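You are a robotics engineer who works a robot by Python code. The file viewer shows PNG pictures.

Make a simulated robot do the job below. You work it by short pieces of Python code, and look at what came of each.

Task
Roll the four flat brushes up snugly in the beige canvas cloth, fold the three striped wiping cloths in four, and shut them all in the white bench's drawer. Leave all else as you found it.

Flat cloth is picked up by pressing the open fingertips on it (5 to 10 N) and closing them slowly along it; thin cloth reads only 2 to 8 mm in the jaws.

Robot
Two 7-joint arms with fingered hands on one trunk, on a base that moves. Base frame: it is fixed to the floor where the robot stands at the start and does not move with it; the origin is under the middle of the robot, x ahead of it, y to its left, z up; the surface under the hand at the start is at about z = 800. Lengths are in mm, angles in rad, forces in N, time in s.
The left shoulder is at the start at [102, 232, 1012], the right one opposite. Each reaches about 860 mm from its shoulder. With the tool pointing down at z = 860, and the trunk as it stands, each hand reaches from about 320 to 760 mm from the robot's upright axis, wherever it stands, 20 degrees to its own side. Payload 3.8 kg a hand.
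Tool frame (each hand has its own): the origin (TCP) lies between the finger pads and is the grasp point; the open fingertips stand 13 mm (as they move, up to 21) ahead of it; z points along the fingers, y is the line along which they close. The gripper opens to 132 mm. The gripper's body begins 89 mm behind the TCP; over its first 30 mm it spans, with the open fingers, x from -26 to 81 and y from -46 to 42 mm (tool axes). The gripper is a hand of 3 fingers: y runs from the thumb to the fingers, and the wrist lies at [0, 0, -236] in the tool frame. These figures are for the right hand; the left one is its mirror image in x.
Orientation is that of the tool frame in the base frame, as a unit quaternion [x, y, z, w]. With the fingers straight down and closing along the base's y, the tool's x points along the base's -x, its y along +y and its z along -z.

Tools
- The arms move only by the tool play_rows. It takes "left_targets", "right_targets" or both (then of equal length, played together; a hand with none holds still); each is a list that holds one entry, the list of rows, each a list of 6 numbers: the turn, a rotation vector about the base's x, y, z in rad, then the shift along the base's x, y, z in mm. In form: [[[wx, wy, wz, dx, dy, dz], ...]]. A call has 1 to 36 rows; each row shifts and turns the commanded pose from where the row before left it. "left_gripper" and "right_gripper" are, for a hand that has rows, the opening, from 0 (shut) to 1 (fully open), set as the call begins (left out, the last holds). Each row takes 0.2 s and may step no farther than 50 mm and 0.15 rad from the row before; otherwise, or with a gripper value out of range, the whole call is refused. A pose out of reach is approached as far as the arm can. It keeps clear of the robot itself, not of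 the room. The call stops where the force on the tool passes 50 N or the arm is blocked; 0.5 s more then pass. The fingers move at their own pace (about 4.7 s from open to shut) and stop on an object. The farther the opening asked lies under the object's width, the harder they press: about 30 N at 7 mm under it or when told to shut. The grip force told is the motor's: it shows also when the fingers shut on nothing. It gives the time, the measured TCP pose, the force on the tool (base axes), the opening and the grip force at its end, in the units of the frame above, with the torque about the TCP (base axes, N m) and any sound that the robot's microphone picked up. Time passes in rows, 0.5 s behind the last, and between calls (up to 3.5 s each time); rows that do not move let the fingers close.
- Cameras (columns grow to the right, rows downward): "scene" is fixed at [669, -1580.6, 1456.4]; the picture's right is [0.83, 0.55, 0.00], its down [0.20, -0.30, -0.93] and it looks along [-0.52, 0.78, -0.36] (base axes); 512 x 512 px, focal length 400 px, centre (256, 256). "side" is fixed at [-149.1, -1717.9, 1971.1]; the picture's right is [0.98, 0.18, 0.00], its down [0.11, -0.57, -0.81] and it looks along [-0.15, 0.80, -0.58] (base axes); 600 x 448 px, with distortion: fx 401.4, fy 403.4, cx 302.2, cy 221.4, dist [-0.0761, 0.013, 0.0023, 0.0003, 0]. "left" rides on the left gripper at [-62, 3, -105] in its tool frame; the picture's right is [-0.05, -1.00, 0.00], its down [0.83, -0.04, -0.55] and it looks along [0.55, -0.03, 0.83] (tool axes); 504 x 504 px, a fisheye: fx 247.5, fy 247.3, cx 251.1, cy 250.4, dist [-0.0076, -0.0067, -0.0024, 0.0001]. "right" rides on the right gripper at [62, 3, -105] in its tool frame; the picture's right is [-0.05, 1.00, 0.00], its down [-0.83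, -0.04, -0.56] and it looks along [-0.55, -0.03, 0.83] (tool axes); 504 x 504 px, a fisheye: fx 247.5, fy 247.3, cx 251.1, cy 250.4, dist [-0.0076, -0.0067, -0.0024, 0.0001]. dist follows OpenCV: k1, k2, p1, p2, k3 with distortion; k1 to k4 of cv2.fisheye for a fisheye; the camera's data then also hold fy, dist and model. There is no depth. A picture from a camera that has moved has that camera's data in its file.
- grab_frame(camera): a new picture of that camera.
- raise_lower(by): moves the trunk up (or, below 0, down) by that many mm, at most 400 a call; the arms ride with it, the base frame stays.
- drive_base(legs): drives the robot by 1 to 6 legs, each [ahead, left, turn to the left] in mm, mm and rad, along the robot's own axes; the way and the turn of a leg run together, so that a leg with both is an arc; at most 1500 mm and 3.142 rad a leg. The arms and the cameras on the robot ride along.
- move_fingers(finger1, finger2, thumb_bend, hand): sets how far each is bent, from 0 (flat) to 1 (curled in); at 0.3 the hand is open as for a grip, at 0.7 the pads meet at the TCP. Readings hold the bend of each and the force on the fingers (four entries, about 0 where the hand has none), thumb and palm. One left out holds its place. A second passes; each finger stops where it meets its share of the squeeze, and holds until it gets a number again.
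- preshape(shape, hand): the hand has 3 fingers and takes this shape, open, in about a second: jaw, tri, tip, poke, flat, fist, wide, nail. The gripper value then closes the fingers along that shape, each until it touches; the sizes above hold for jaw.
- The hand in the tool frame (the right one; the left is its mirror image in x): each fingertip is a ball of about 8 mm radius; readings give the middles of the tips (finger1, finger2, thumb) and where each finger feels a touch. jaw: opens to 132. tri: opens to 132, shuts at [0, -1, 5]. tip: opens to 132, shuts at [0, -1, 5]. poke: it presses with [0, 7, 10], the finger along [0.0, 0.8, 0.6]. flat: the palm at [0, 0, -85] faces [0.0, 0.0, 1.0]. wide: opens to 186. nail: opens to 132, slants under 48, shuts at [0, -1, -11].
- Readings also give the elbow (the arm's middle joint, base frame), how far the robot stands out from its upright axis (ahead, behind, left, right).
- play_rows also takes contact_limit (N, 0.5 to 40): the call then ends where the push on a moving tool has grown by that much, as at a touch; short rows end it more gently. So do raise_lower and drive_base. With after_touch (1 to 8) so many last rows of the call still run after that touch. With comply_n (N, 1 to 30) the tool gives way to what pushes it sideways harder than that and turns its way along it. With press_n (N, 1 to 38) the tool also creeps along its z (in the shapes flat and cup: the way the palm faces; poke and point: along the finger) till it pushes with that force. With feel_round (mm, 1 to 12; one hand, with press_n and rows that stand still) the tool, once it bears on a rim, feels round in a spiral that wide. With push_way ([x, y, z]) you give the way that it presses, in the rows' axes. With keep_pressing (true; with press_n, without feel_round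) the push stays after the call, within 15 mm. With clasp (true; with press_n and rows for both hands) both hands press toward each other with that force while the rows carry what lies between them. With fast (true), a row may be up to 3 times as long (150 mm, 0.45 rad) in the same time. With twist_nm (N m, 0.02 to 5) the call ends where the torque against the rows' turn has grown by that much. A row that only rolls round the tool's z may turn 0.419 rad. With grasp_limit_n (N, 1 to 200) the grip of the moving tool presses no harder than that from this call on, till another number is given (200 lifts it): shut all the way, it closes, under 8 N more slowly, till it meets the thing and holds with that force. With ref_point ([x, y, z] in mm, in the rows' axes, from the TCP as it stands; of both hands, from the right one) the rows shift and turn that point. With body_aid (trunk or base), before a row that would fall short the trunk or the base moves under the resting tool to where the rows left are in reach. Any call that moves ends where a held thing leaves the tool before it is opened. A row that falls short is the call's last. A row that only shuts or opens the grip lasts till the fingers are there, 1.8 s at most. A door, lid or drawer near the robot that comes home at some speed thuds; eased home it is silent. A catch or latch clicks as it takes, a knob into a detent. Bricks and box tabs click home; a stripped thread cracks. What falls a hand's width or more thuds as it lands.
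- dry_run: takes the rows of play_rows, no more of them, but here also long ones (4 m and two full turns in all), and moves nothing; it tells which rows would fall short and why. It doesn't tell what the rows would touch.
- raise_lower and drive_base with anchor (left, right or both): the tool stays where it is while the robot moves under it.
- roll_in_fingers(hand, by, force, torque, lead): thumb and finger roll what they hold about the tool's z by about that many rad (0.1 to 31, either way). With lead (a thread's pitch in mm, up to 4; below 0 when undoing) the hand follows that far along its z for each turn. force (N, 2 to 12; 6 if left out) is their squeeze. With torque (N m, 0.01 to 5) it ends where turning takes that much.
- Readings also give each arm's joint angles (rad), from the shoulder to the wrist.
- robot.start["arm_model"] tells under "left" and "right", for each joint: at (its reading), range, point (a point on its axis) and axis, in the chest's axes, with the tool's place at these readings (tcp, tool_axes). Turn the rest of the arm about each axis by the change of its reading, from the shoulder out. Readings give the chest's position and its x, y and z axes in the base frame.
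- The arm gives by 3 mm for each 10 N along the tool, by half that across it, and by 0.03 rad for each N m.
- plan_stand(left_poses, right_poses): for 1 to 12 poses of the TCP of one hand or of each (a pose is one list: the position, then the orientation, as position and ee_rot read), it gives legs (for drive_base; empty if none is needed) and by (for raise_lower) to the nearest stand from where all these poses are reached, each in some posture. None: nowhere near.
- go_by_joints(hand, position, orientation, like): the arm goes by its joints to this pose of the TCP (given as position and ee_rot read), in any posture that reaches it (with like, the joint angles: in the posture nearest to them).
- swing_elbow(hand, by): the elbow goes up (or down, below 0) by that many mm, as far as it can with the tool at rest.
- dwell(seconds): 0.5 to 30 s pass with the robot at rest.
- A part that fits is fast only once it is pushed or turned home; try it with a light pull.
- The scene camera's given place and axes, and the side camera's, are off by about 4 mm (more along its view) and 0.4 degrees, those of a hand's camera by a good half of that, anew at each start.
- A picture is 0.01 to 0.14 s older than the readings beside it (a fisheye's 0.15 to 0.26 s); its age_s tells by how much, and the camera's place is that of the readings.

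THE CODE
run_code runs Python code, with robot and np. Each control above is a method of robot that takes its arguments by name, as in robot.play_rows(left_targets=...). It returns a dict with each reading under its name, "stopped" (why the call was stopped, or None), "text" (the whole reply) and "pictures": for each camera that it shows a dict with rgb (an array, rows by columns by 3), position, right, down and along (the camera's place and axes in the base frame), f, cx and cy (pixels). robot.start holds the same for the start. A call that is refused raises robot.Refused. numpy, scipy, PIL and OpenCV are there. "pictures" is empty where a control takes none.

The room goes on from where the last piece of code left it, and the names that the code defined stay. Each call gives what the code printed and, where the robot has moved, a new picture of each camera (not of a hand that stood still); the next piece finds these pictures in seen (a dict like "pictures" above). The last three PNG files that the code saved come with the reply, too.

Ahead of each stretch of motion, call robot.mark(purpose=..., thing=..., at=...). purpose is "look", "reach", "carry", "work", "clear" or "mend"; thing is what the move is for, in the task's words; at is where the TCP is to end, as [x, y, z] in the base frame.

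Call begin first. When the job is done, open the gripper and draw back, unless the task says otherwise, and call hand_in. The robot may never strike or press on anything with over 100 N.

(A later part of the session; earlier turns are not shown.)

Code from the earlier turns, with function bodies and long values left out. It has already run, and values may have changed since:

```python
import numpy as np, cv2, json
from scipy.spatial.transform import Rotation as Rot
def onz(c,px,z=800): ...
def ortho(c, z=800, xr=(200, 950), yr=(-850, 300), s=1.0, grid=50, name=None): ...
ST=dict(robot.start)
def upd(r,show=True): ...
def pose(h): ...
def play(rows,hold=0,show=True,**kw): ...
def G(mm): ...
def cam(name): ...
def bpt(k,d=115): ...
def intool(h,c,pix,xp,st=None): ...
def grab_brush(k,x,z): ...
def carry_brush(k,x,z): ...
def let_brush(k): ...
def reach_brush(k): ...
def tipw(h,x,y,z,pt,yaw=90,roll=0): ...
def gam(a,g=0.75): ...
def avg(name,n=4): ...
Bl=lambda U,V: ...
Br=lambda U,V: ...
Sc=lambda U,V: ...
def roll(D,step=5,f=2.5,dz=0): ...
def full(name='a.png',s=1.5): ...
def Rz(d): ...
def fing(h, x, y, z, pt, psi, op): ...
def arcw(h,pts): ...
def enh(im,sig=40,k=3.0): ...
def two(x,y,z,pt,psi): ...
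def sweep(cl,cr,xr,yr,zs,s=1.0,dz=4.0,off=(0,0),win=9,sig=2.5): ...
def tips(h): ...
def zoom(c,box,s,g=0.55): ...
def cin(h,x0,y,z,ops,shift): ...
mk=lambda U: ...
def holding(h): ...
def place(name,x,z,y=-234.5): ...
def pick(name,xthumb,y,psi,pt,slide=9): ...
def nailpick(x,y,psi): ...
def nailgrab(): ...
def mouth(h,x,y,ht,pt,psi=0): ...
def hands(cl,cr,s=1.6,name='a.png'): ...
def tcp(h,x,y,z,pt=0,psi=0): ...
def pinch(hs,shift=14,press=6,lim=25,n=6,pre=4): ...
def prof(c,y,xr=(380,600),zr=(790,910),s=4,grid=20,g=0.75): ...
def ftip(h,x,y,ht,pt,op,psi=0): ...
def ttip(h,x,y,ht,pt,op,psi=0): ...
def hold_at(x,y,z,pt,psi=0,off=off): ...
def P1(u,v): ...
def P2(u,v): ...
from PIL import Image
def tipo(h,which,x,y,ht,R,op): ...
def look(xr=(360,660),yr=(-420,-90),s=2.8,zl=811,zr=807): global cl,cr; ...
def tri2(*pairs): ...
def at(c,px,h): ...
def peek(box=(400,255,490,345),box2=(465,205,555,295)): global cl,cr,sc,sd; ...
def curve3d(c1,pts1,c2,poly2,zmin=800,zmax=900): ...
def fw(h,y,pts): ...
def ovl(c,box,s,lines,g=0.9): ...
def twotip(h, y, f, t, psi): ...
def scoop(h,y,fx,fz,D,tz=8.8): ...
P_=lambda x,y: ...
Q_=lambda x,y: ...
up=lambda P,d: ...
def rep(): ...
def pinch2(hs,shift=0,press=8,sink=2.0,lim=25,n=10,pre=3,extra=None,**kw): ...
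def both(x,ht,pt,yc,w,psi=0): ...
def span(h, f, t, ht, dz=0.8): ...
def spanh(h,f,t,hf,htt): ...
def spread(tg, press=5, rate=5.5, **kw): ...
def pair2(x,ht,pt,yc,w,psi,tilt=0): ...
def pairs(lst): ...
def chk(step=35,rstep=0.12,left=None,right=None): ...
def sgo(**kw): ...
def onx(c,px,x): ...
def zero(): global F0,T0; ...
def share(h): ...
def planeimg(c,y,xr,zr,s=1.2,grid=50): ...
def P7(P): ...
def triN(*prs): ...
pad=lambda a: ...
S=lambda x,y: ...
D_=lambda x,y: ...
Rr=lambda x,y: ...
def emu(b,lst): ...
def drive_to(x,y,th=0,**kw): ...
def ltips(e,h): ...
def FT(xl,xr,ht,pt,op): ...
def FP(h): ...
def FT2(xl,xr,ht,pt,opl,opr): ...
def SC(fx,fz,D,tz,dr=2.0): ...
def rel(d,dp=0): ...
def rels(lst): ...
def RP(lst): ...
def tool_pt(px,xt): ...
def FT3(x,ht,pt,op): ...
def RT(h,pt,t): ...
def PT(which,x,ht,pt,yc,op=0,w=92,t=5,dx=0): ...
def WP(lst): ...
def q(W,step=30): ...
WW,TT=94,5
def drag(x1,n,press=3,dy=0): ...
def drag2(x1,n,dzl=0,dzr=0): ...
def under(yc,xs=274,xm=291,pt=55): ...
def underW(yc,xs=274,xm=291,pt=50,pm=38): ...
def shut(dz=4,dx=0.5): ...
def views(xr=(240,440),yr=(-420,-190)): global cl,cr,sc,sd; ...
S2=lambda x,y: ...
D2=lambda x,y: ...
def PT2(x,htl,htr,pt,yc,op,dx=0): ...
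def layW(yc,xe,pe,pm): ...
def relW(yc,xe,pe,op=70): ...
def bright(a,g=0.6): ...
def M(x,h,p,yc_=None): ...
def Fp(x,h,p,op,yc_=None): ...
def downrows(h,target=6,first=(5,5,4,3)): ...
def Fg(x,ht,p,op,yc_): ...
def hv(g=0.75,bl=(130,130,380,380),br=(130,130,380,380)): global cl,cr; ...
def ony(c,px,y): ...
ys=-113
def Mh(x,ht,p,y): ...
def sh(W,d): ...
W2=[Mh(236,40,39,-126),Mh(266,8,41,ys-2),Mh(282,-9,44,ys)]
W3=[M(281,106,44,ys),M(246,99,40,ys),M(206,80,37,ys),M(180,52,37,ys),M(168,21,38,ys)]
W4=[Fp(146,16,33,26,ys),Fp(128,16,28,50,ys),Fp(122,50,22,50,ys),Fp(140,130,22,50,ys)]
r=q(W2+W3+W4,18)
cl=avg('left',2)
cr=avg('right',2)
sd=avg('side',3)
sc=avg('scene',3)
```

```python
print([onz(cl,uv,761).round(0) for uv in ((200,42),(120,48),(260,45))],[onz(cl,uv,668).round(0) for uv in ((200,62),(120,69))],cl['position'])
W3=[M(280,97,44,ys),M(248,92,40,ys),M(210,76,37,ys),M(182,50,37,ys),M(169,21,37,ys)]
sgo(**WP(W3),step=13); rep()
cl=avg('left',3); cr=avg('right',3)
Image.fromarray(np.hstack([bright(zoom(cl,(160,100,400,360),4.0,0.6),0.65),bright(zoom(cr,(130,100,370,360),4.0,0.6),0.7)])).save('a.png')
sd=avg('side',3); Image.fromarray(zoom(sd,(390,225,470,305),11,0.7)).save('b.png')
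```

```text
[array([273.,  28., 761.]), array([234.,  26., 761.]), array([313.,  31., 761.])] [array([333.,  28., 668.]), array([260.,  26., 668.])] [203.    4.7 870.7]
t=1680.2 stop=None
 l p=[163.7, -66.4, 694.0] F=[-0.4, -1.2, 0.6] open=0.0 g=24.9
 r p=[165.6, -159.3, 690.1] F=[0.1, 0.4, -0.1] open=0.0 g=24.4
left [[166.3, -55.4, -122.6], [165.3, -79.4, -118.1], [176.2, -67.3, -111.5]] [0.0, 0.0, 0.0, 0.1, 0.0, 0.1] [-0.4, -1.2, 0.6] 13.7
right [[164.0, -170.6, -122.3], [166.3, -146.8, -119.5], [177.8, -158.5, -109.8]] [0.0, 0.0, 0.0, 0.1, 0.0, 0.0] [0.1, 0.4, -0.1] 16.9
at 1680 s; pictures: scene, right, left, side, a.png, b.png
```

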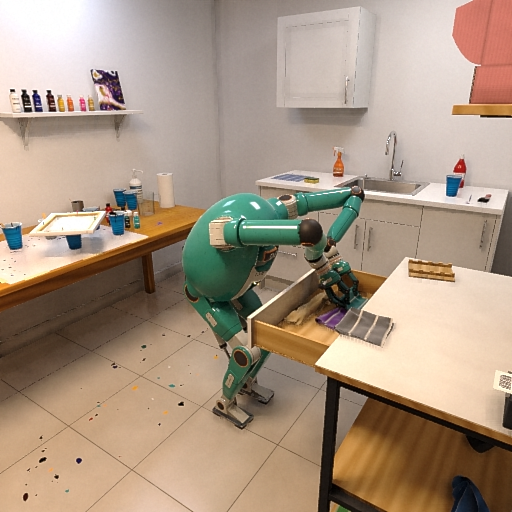

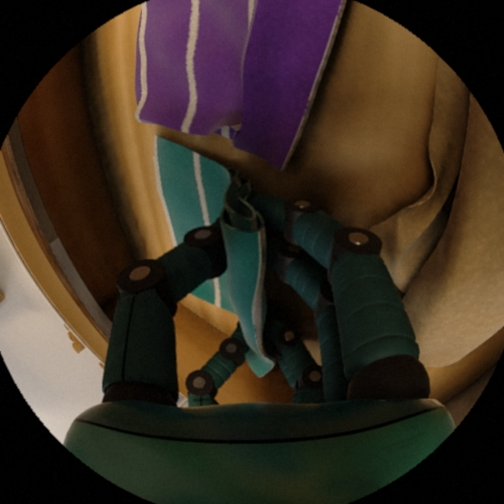

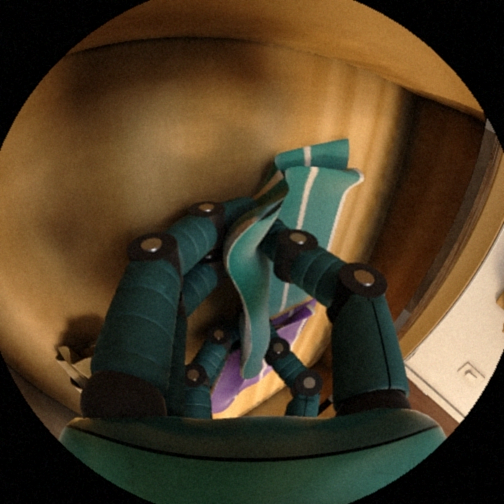

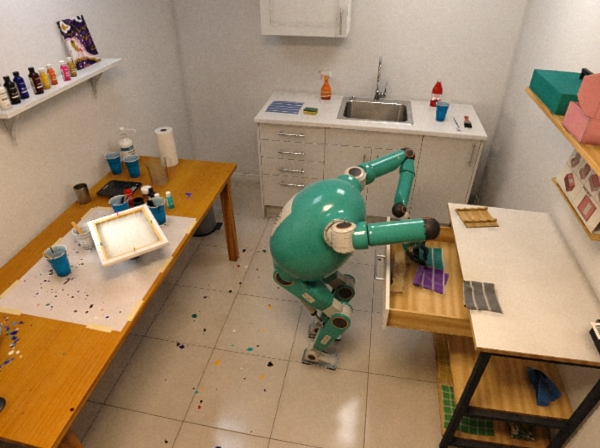

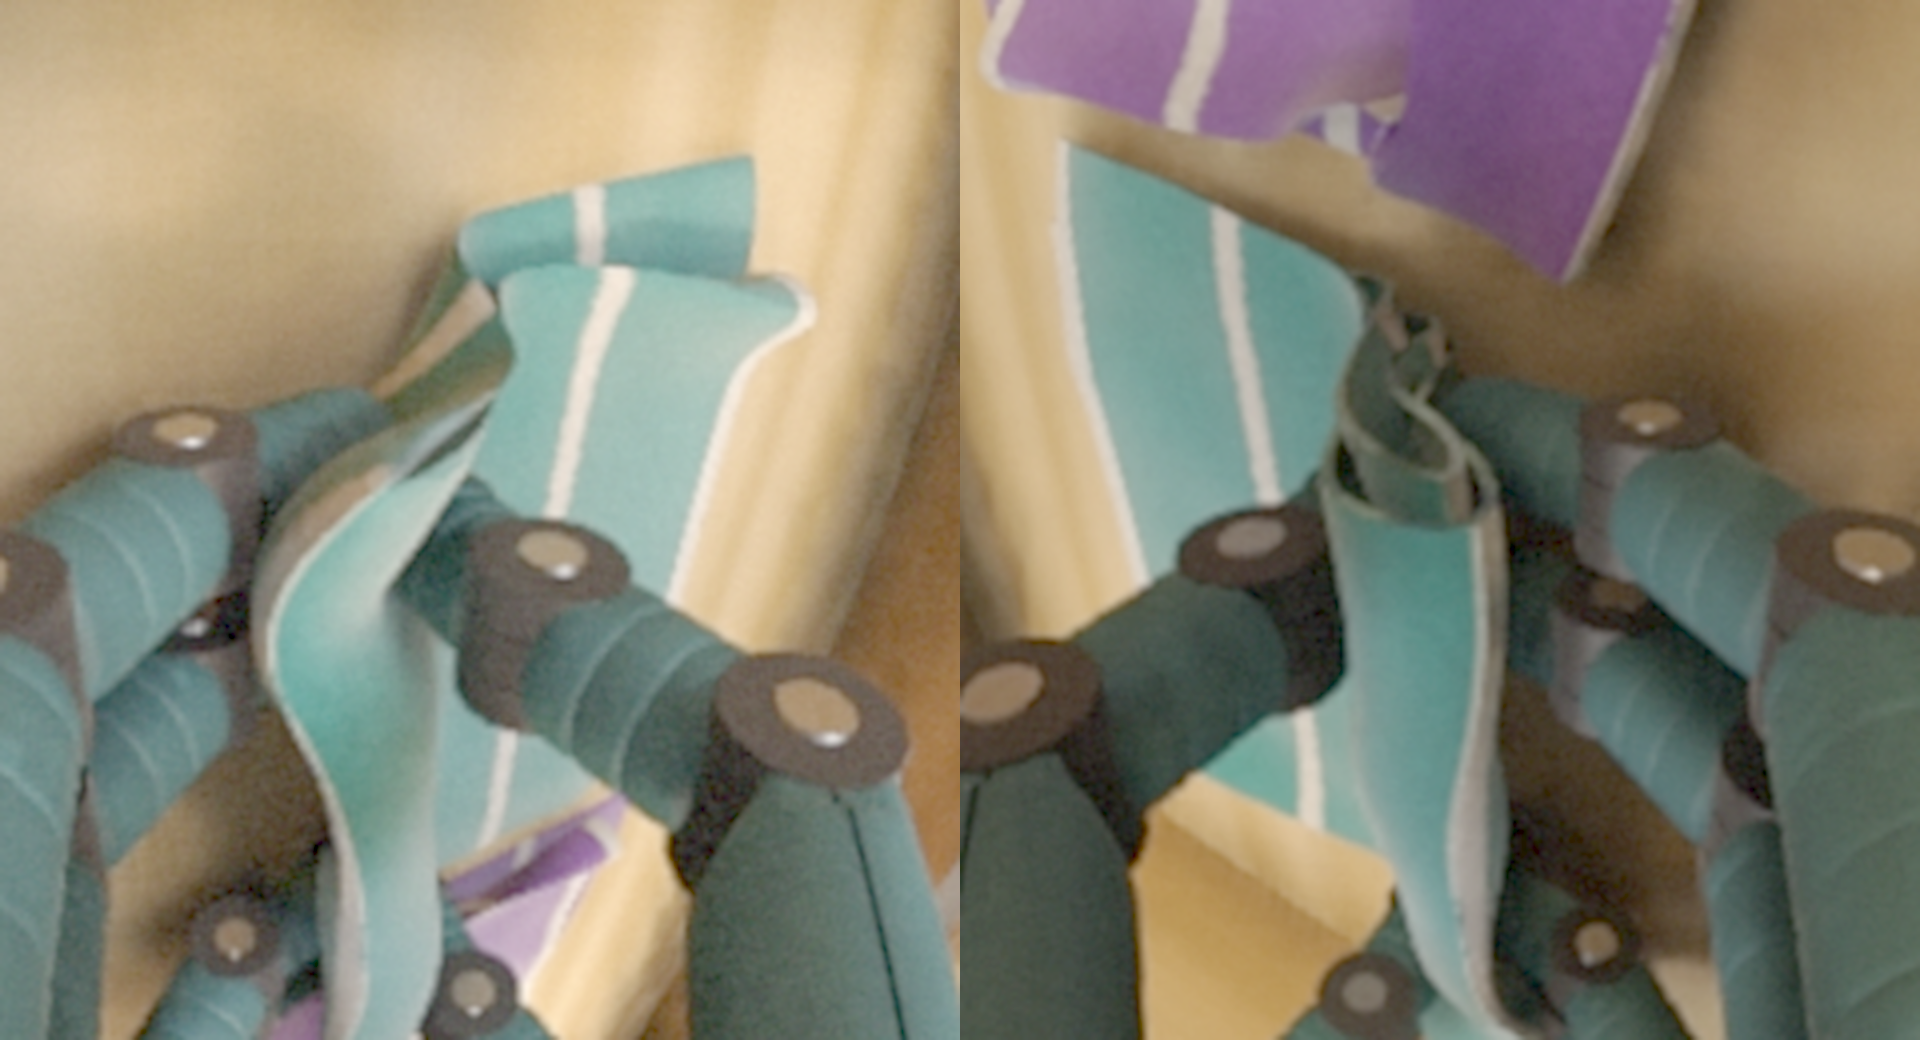

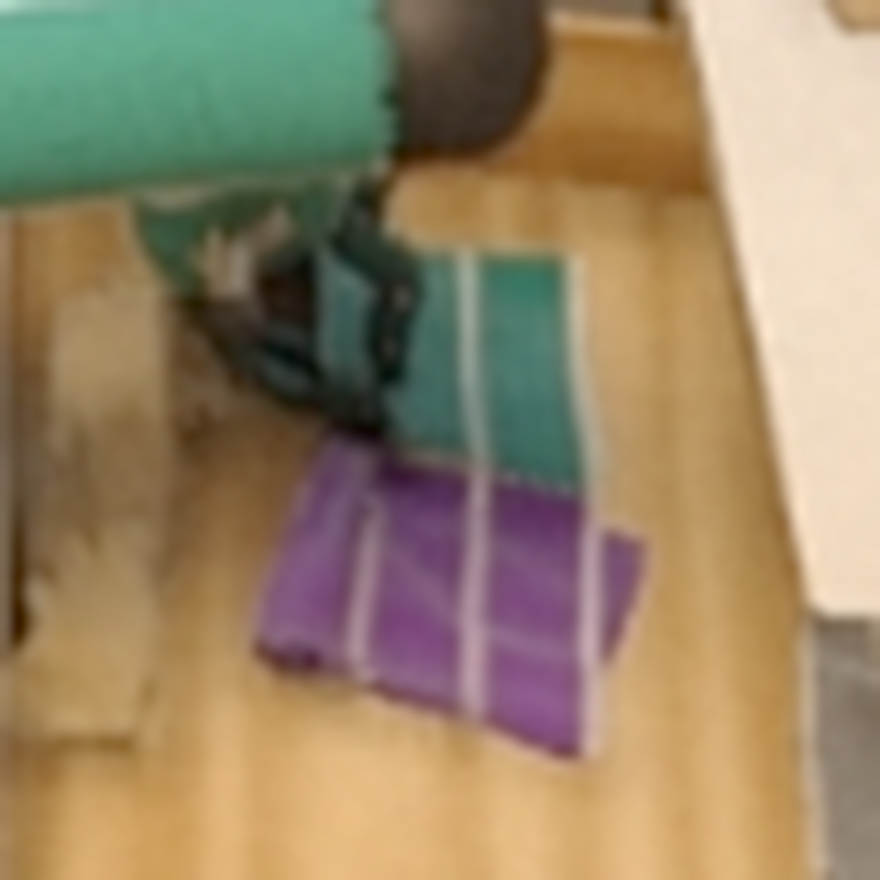

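```python
W=[Fp(149,16,32,24,ys),Fp(129,17,26,50,ys)]
robot.mark(purpose='clear',thing='green striped wiping cloth',at=W[-1]['right'][0].round().tolist())
sgo(**WP(W),n=9,ease=False,left_gripper=G(50),right_gripper=G(50)); rep()
cl=avg('left',3); cr=avg('right',3)
Image.fromarray(np.hstack([bright(zoom(cl,(60,100,400,380),2.8,0.6),0.6),bright(zoom(cr,(110,100,450,380),2.8,0.6),0.65)])).save('a.png')
sd=avg('side',3); Image.fromarray(zoom(sd,(390,225,470,305),11,0.7)).save('b.png')
```

```text
t=1682.5 stop=None
 l p=[153.9, -65.6, 704.0] F=[0.5, 0.1, 0.8] open=50.2 g=0.0
 r p=[156.5, -159.8, 700.9] F=[0.2, -0.5, -0.1] open=50.3 g=0.2
left [[129.5, -53.9, -122.7], [128.8, -77.7, -120.8], [189.3, -65.8, -91.2]] [0.0, 0.1, 0.0, 0.2, 0.0, 0.0] [0.5, 0.1, 0.8] 67.5
right [[129.6, -170.2, -123.1], [128.5, -147.4, -118.7], [188.1, -159.1, -89.9]] [0.0, 0.0, 0.0, 0.1, 0.1, 0.0] [0.2, -0.5, -0.1] 66.8
at 1682 s; pictures: scene, right, left, side, a.png, b.png
```

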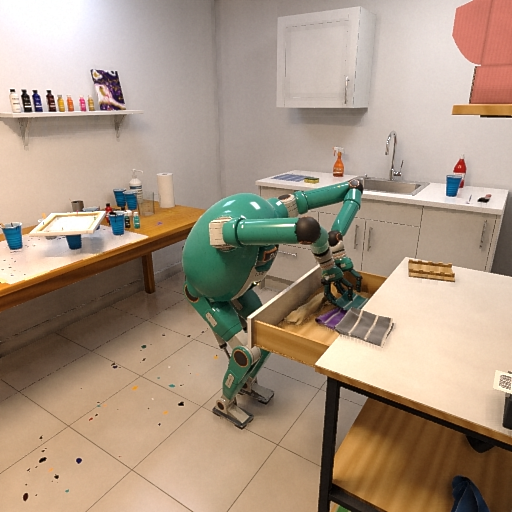

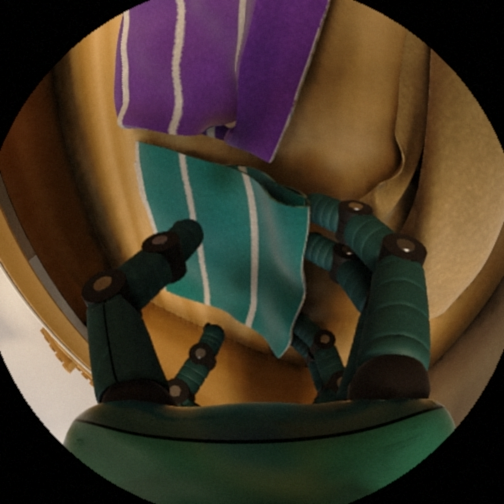

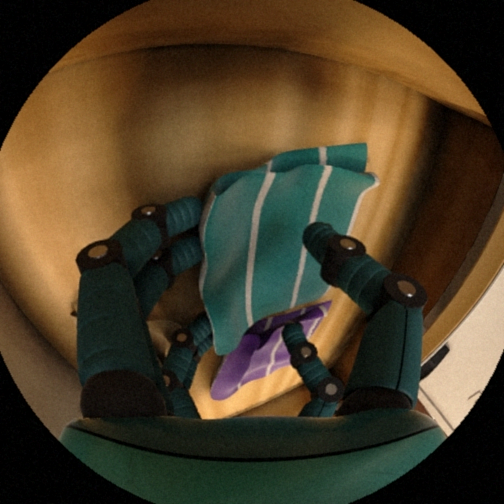

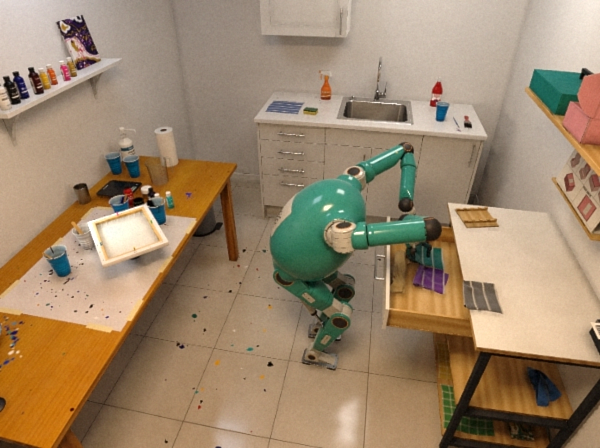

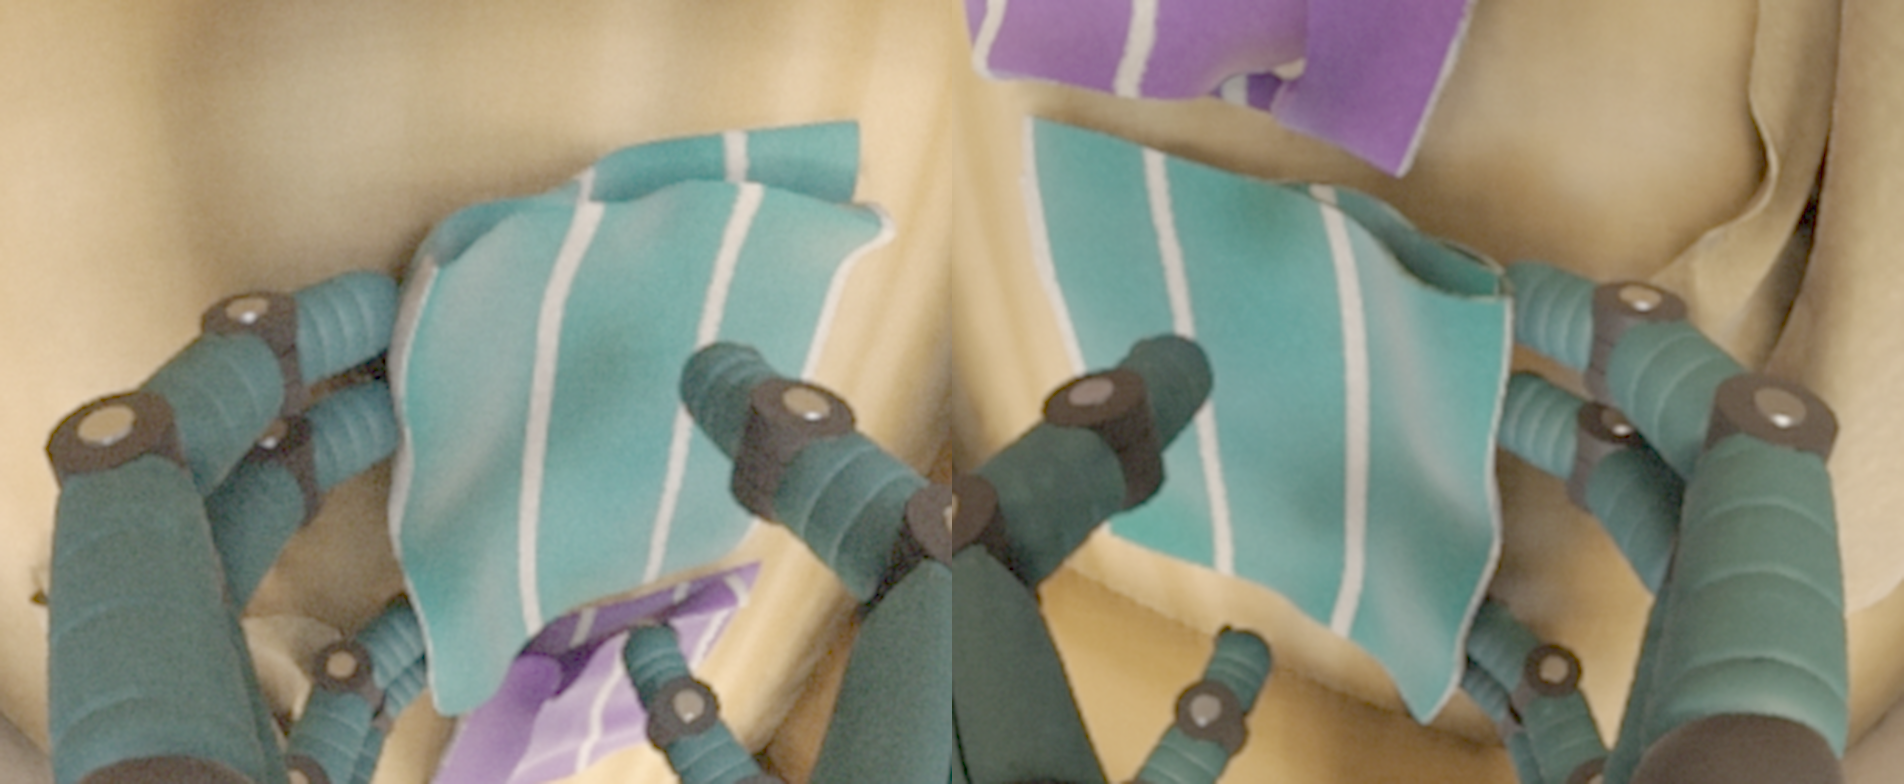

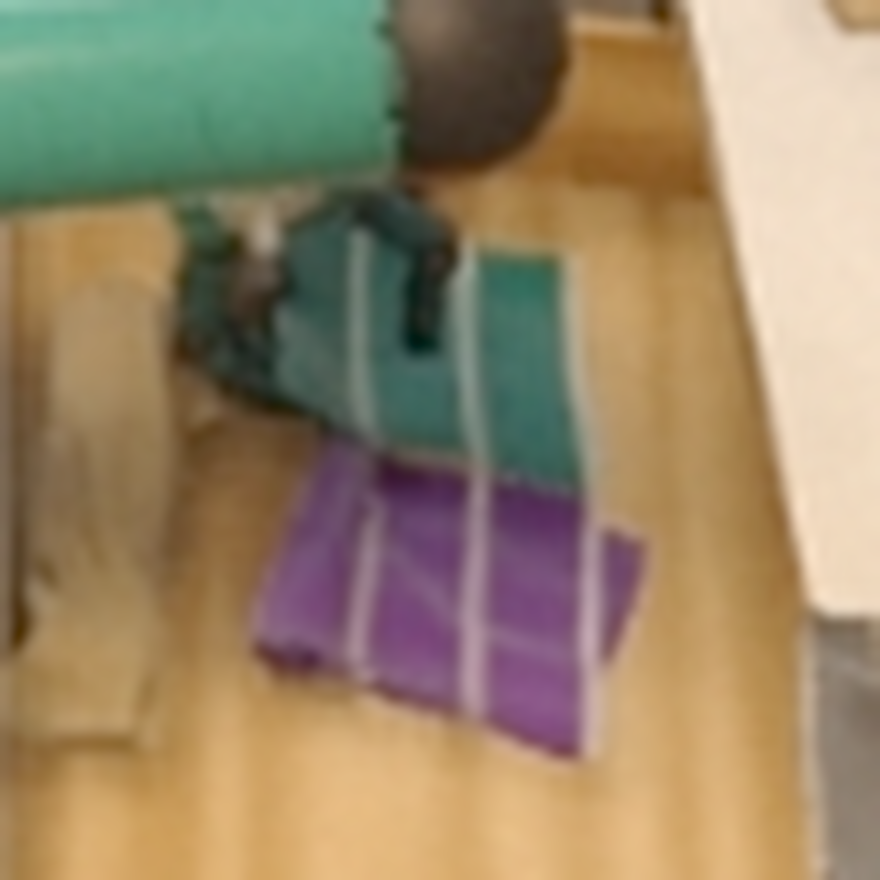

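```python
W=[Fp(118,21,23,50,ys),Fp(111,38,21,50,ys),Fp(113,74,20,50,ys),Fp(140,135,23,50,ys-15)]
r=q(W,12); print(r); assert r[0]
sgo(**WP(W),step=12); rep()
cl=avg('left',3); cr=avg('right',3)
Image.fromarray(bright(np.hstack([ortho(cl,676,(40,320),(-260,20),s=3.3,grid=20),ortho(cr,672,(40,320),(-260,20),s=3.3,grid=20)]),0.8)).save('c.png')
sd=avg('side',4); sc=avg('scene',4)
Image.fromarray(np.hstack([ortho(sc,810,(240,460),(-620,-380),s=3.8,grid=20),ortho(sd,810,(240,460),(-620,-380),s=3.8,grid=20)])).save('b.png')
```

```text
(True, '')
t=1685.6 stop=None
 l p=[166.0, -81.2, 821.2] F=[0.3, 0.3, 0.6] open=50.2 g=0.1
 r p=[169.6, -174.8, 817.5] F=[0.1, -0.6, -0.2] open=50.3 g=0.1
left [[140.5, -69.2, -3.8], [139.8, -93.1, -2.0], [202.0, -81.7, 24.0]] [0.1, 0.1, 0.0, 0.0, 0.0, 0.1] [0.3, 0.3, 0.6] 67.5
right [[141.2, -184.9, -4.7], [140.6, -162.2, -0.1], [202.0, -174.3, 24.5]] [0.0, 0.0, 0.0, 0.1, 0.0, 0.1] [0.1, -0.6, -0.2] 66.8
at 1686 s; pictures: scene, right, left, side, c.png, b.png
```

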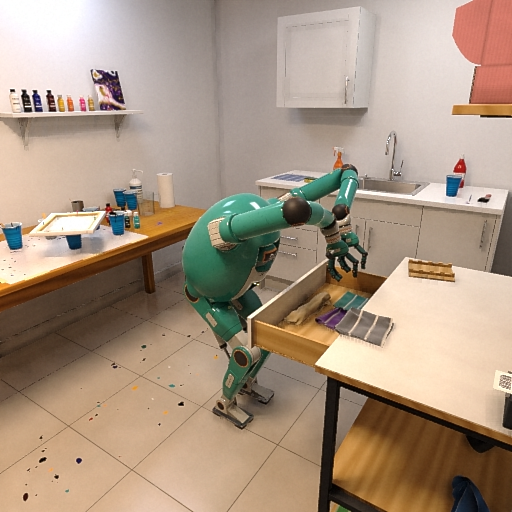

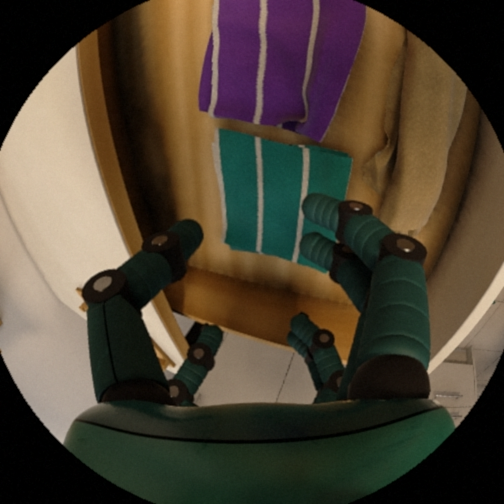

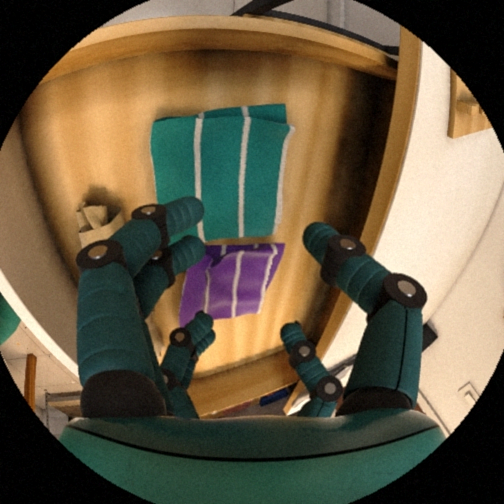

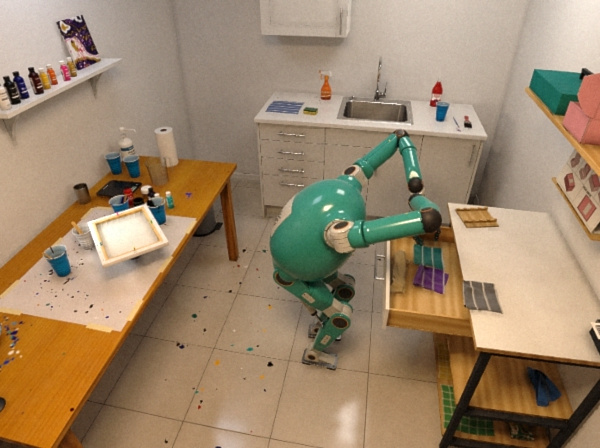

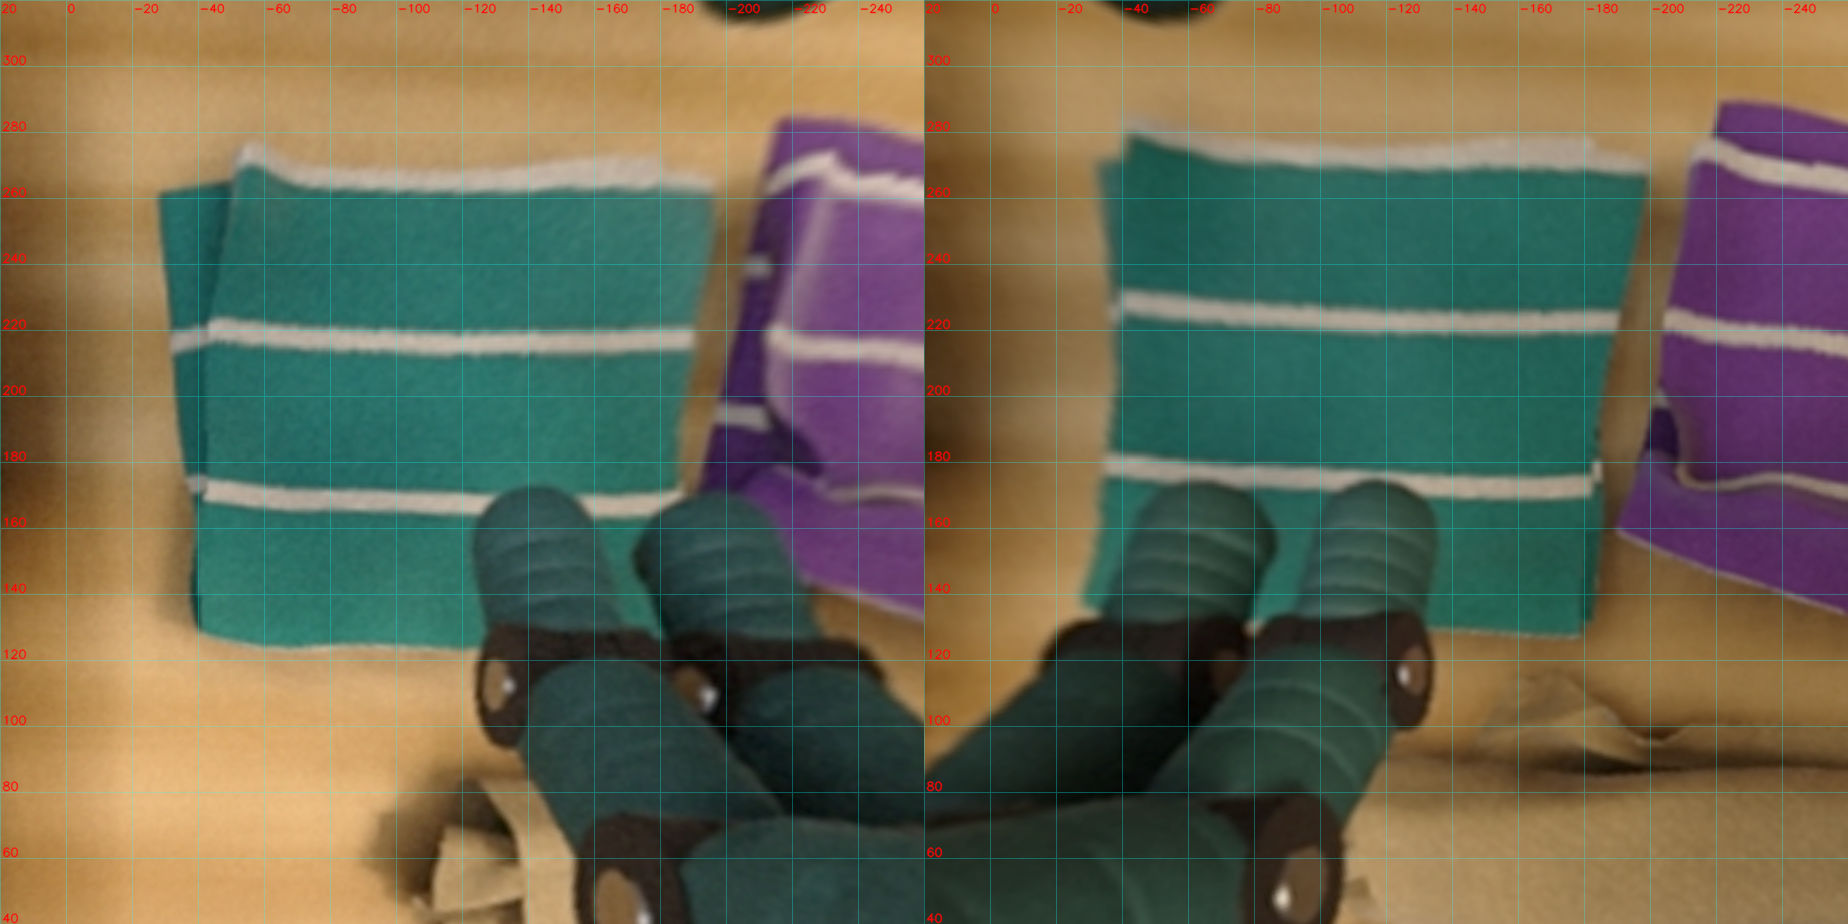

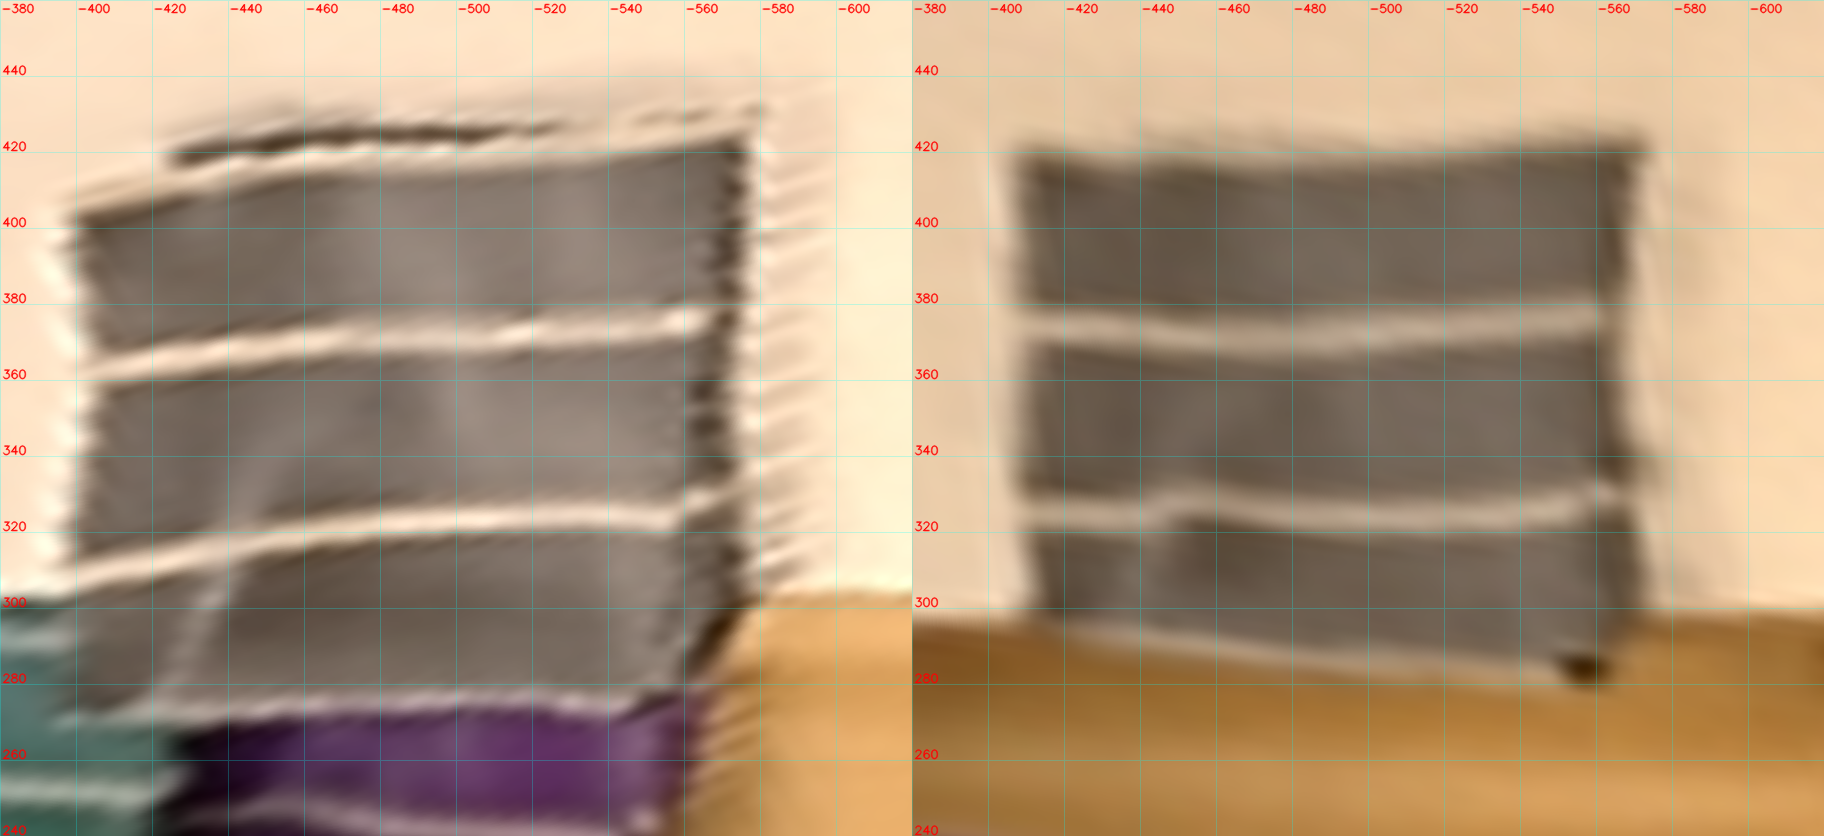

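```python
WW=93
yq=-495; yz=-434
def Tg(x,ht,p,op,yc_): return PT('t',x,ht,p,yc_,op,WW,TT)
A=[Fg(225,20,36,80,-400),Fg(246,4,44,80,yq+10),Fg(262,-24,51,80,yq),Fg(284,-42,55,80,yq),Tg(345,11,56,80,yq),Tg(327,11,56,80,yq),Fg(290,-40,55,80,yq),Fg(289,-7,55,38,yq),Mh(298,12,55,yq)]
B=[Mh(284,72,39,yq),Mh(222,76,36,yq+30),Mh(240,36,39,yz-5),Mh(282,-9,44,yz),M(280,97,44,yz),M(210,76,37,yz),M(169,21,37,yz),Fp(129,17,26,50,yz),Fp(111,38,21,50,yz),Fp(140,135,23,50,yz)]
for d in (0,80,120,160,200): print(d,q(sh(A,(0,d,0)),35),q(sh(A[:2]+B,(0,d,0)),45))
```

```text
0 (True, '') (True, '')
80 (True, '') (True, '')
120 (True, '') (True, '')
160 (True, '') (True, '')
200 (True, '') (True, '')
at 1686 s; pictures: scene, side
```

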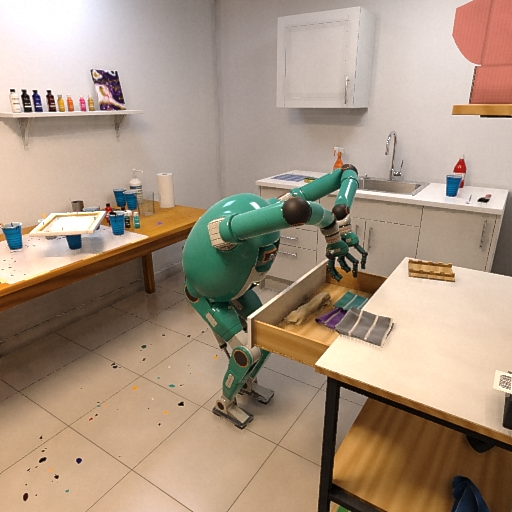

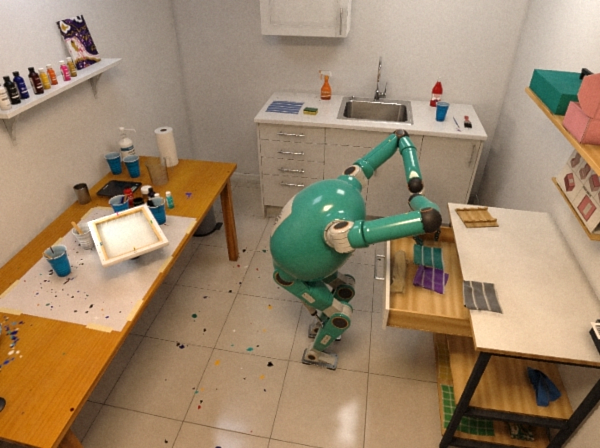

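```python
yq=-490
W=[Fg(178,16,28,62,-230),Fg(215,18,36,76,-380),Fg(240,8,43,80,yq+12),Fg(254,-10,48,80,yq)]
r=q(W+[Fg(266,-28,52,80,yq),Fg(284,-44,55,80,yq),Tg(345,11,56,80,yq),Tg(327,11,56,80,yq),Fg(290,-40,55,80,yq),Fg(289,-7,55,38,yq),Mh(298,12,55,yq)],28); print(r); assert r[0]
robot.mark(purpose='reach',thing='grey striped wiping cloth',at=Tg(345,11,56,80,yq)['right'][0].round().tolist())
sgo(**WP(W),step=36,left_gripper=G(80),right_gripper=G(80)); rep()
look((240,440),(-600,-380),s=4,zl=814,zr=810); print(ST['left_elbow'],ST['right_elbow'])
```

```text
(True, '')
t=1688.7 stop=None
 l p=[279.7, -444.0, 835.7] F=[0.4, 0.5, 1.0] open=78.9 g=0.1
 r p=[282.1, -537.4, 832.2] F=[0.2, -0.7, 0.0] open=78.9 g=0.1
left [[254.6, -433.0, -11.1], [253.9, -457.1, -8.5], [318.3, -444.0, 62.7]] [0.0, 0.0, 0.0, 0.0, 0.1, 0.0] [0.4, 0.5, 1.0] 96.8
right [[254.4, -549.1, -10.7], [254.3, -524.4, -9.9], [318.0, -537.1, 63.5]] [0.0, 0.1, 0.1, 0.0, 0.1, 0.0] [0.2, -0.7, 0.0] 97.4
[61.0, -153.9, 1113.0] [-91.0, -763.9, 1082.9]
at 1689 s; pictures: scene, right, left, side, a.png, c.png
```

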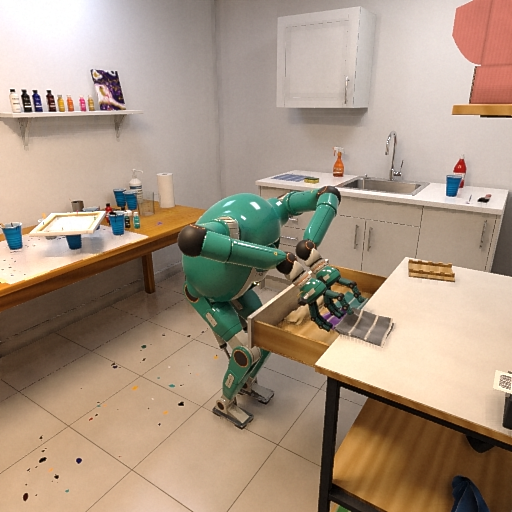

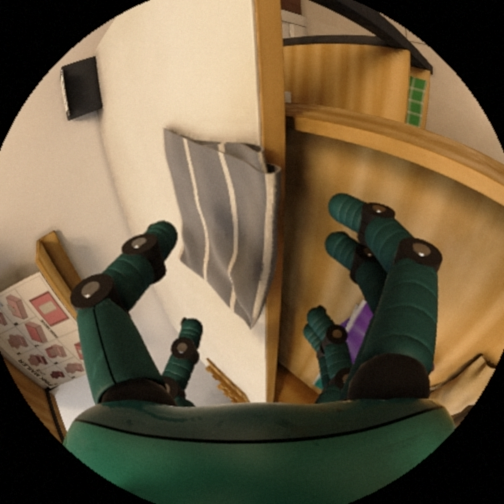

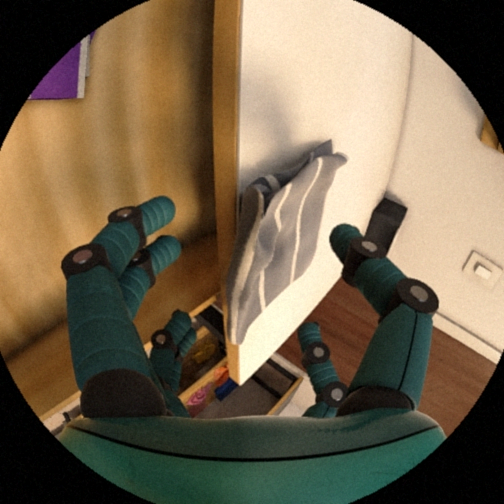

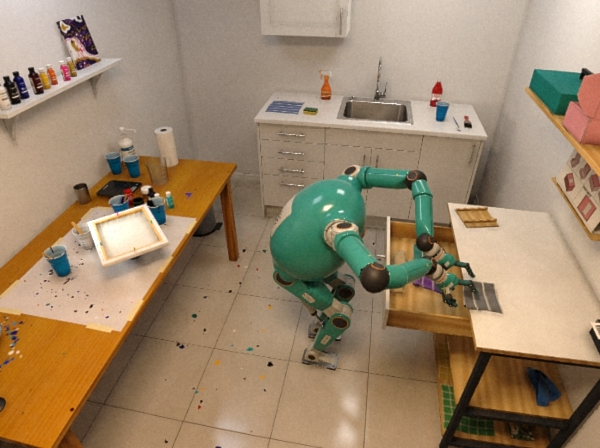

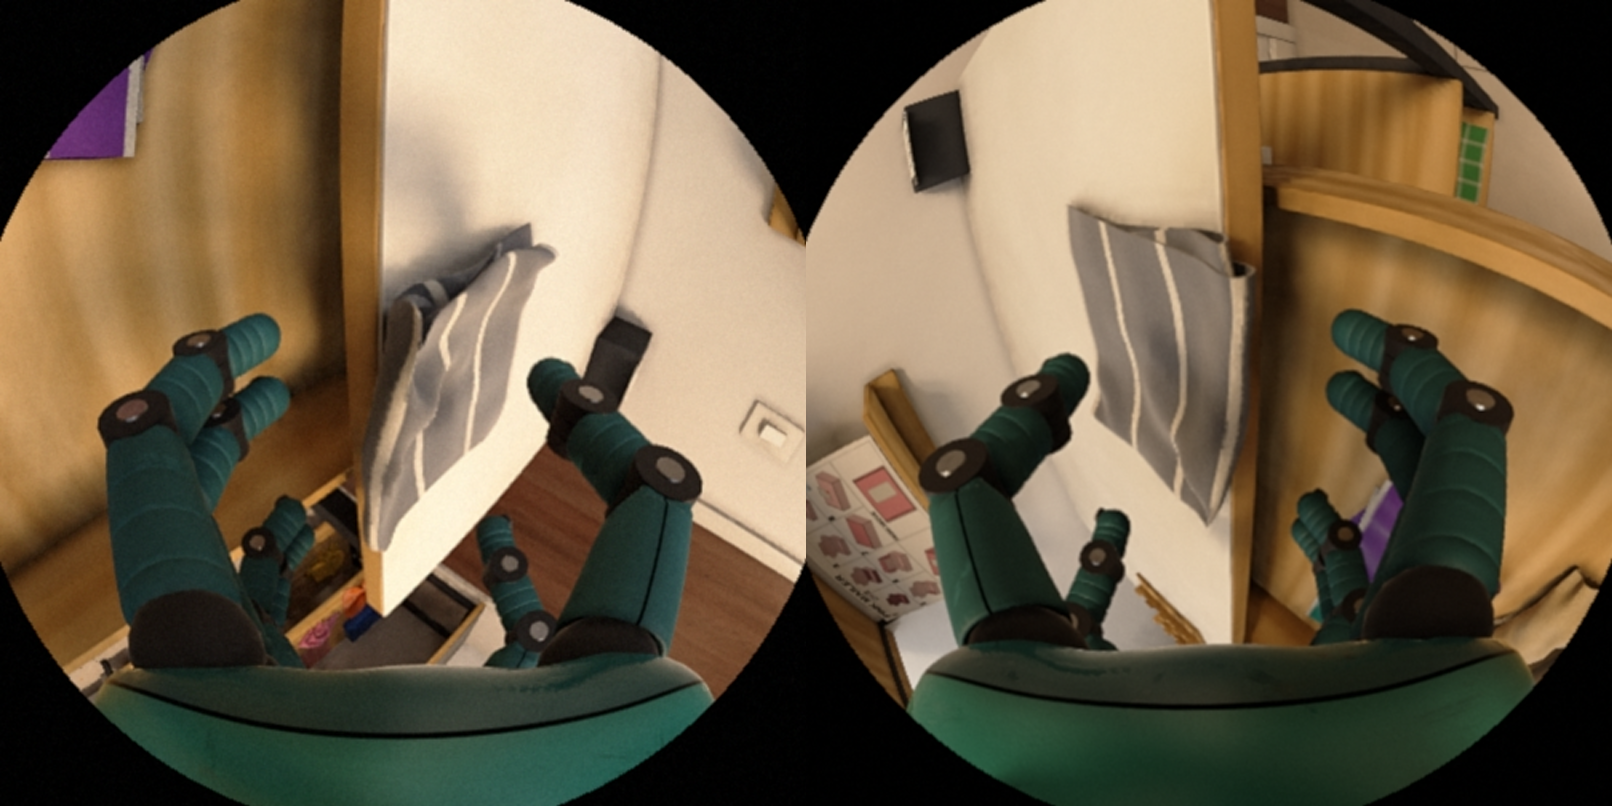

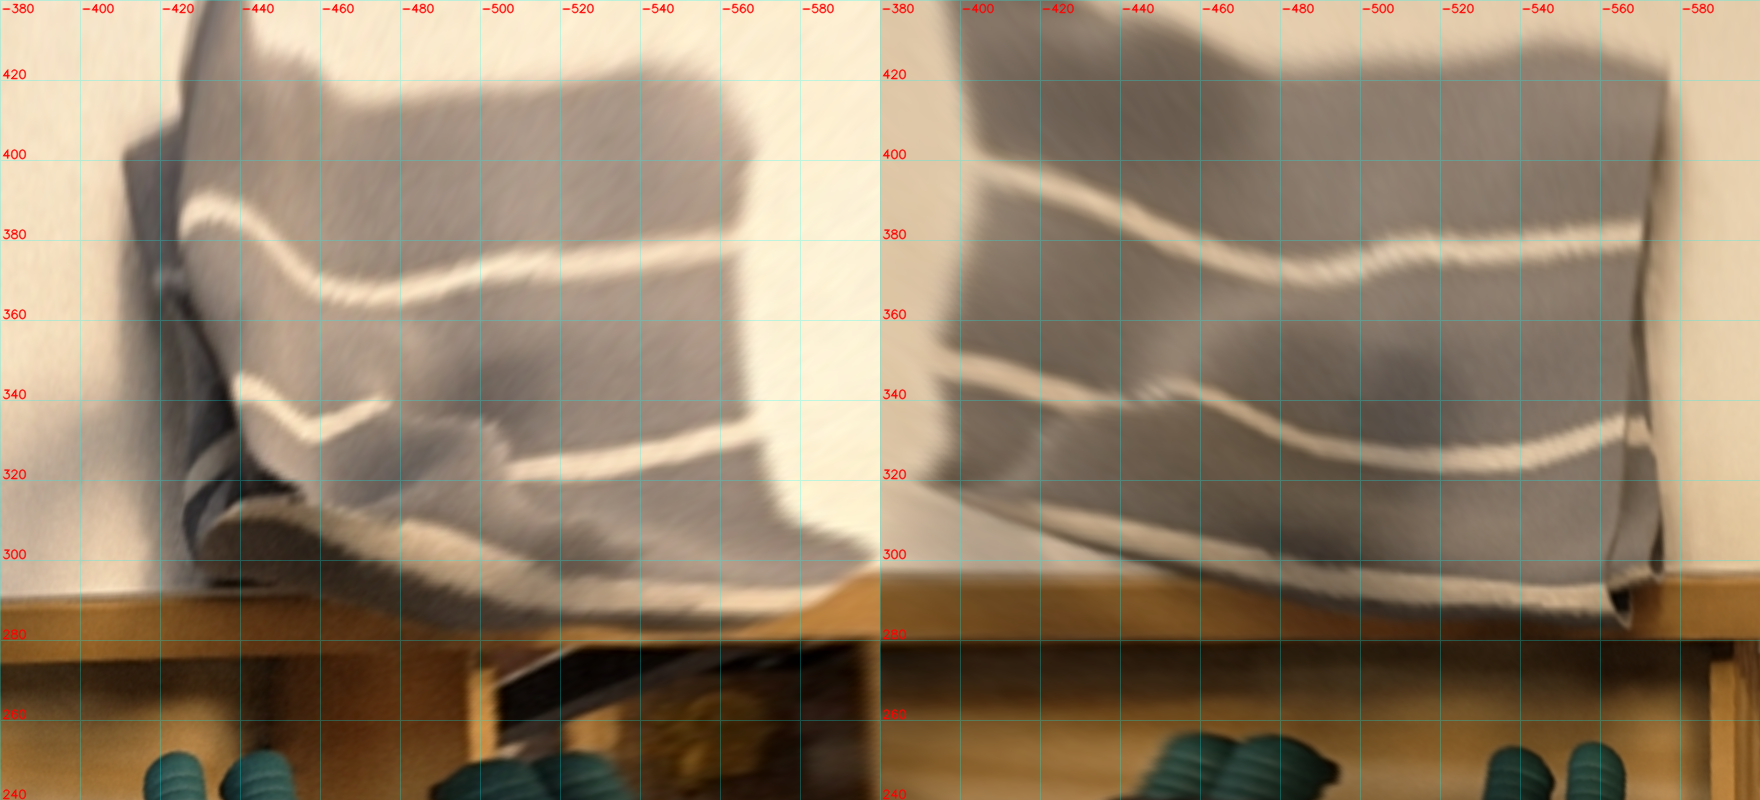

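```python
yq=-494
W=[Fg(266,-28,52,80,yq),Fg(282,-42,55,80,yq),Tg(344,24,56,80,yq)]
sgo(**WP(W),step=14); rep()
def downT(h,target):
    z0=FP(h)[1][2]; r=np.zeros((10,6)); r[:2,5]=-(z0-17)/2; r[2:,5]=-(17-target)/8; return r
play({'left':downT('left',5),'right':downT('right',7.5)},contact_limit=2.5); rep(); hv(0.6,(100,110,390,400),(120,110,410,400))
```

```text
t=1690.3 stop=None
 l p=[310.2, -446.2, 792.3] F=[-0.3, 0.4, 0.1] open=78.9 g=0.1
 r p=[313.2, -540.0, 787.8] F=[0.0, -0.6, -0.3] open=78.9 g=0.0
left [[291.1, -435.0, -58.0], [289.8, -459.1, -55.6], [343.8, -446.5, 24.0]] [0.0, 0.1, 0.0, 0.1, 0.0, 0.1] [-0.3, 0.4, 0.1] 96.8
right [[291.3, -551.4, -58.6], [291.3, -526.7, -57.8], [344.0, -540.1, 23.7]] [0.0, 0.0, 0.0, 0.1, 0.0, 0.1] [0.0, -0.6, -0.3] 97.4
t=1692.8 stop=stopped in row 10 (left hand): the force on the tool changed by as much as was asked; the commanded pose now lies on the row's line, as far along as the tool got
 l p=[310.3, -446.0, 777.1] F=[0.8, -0.2, 2.6] open=80.6 g=0.1
 r p=[313.4, -540.3, 775.0] F=[-0.6, -0.8, 2.0] open=80.8 g=0.2
left [[291.3, -434.8, -73.2], [290.0, -458.9, -70.8], [344.4, -446.1, 9.8]] [0.0, 0.1, 0.0, 0.0, 0.0, 0.0] [0.8, -0.2, 2.6] 98.0
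right [[291.7, -551.8, -71.4], [291.7, -527.2, -70.7], [344.9, -539.8, 12.3]] [0.1, 0.1, 0.0, 0.0, 0.0, 0.1] [-0.6, -0.8, 2.0] 98.9
at 1693 s; pictures: scene, right, left, side, a.png
```

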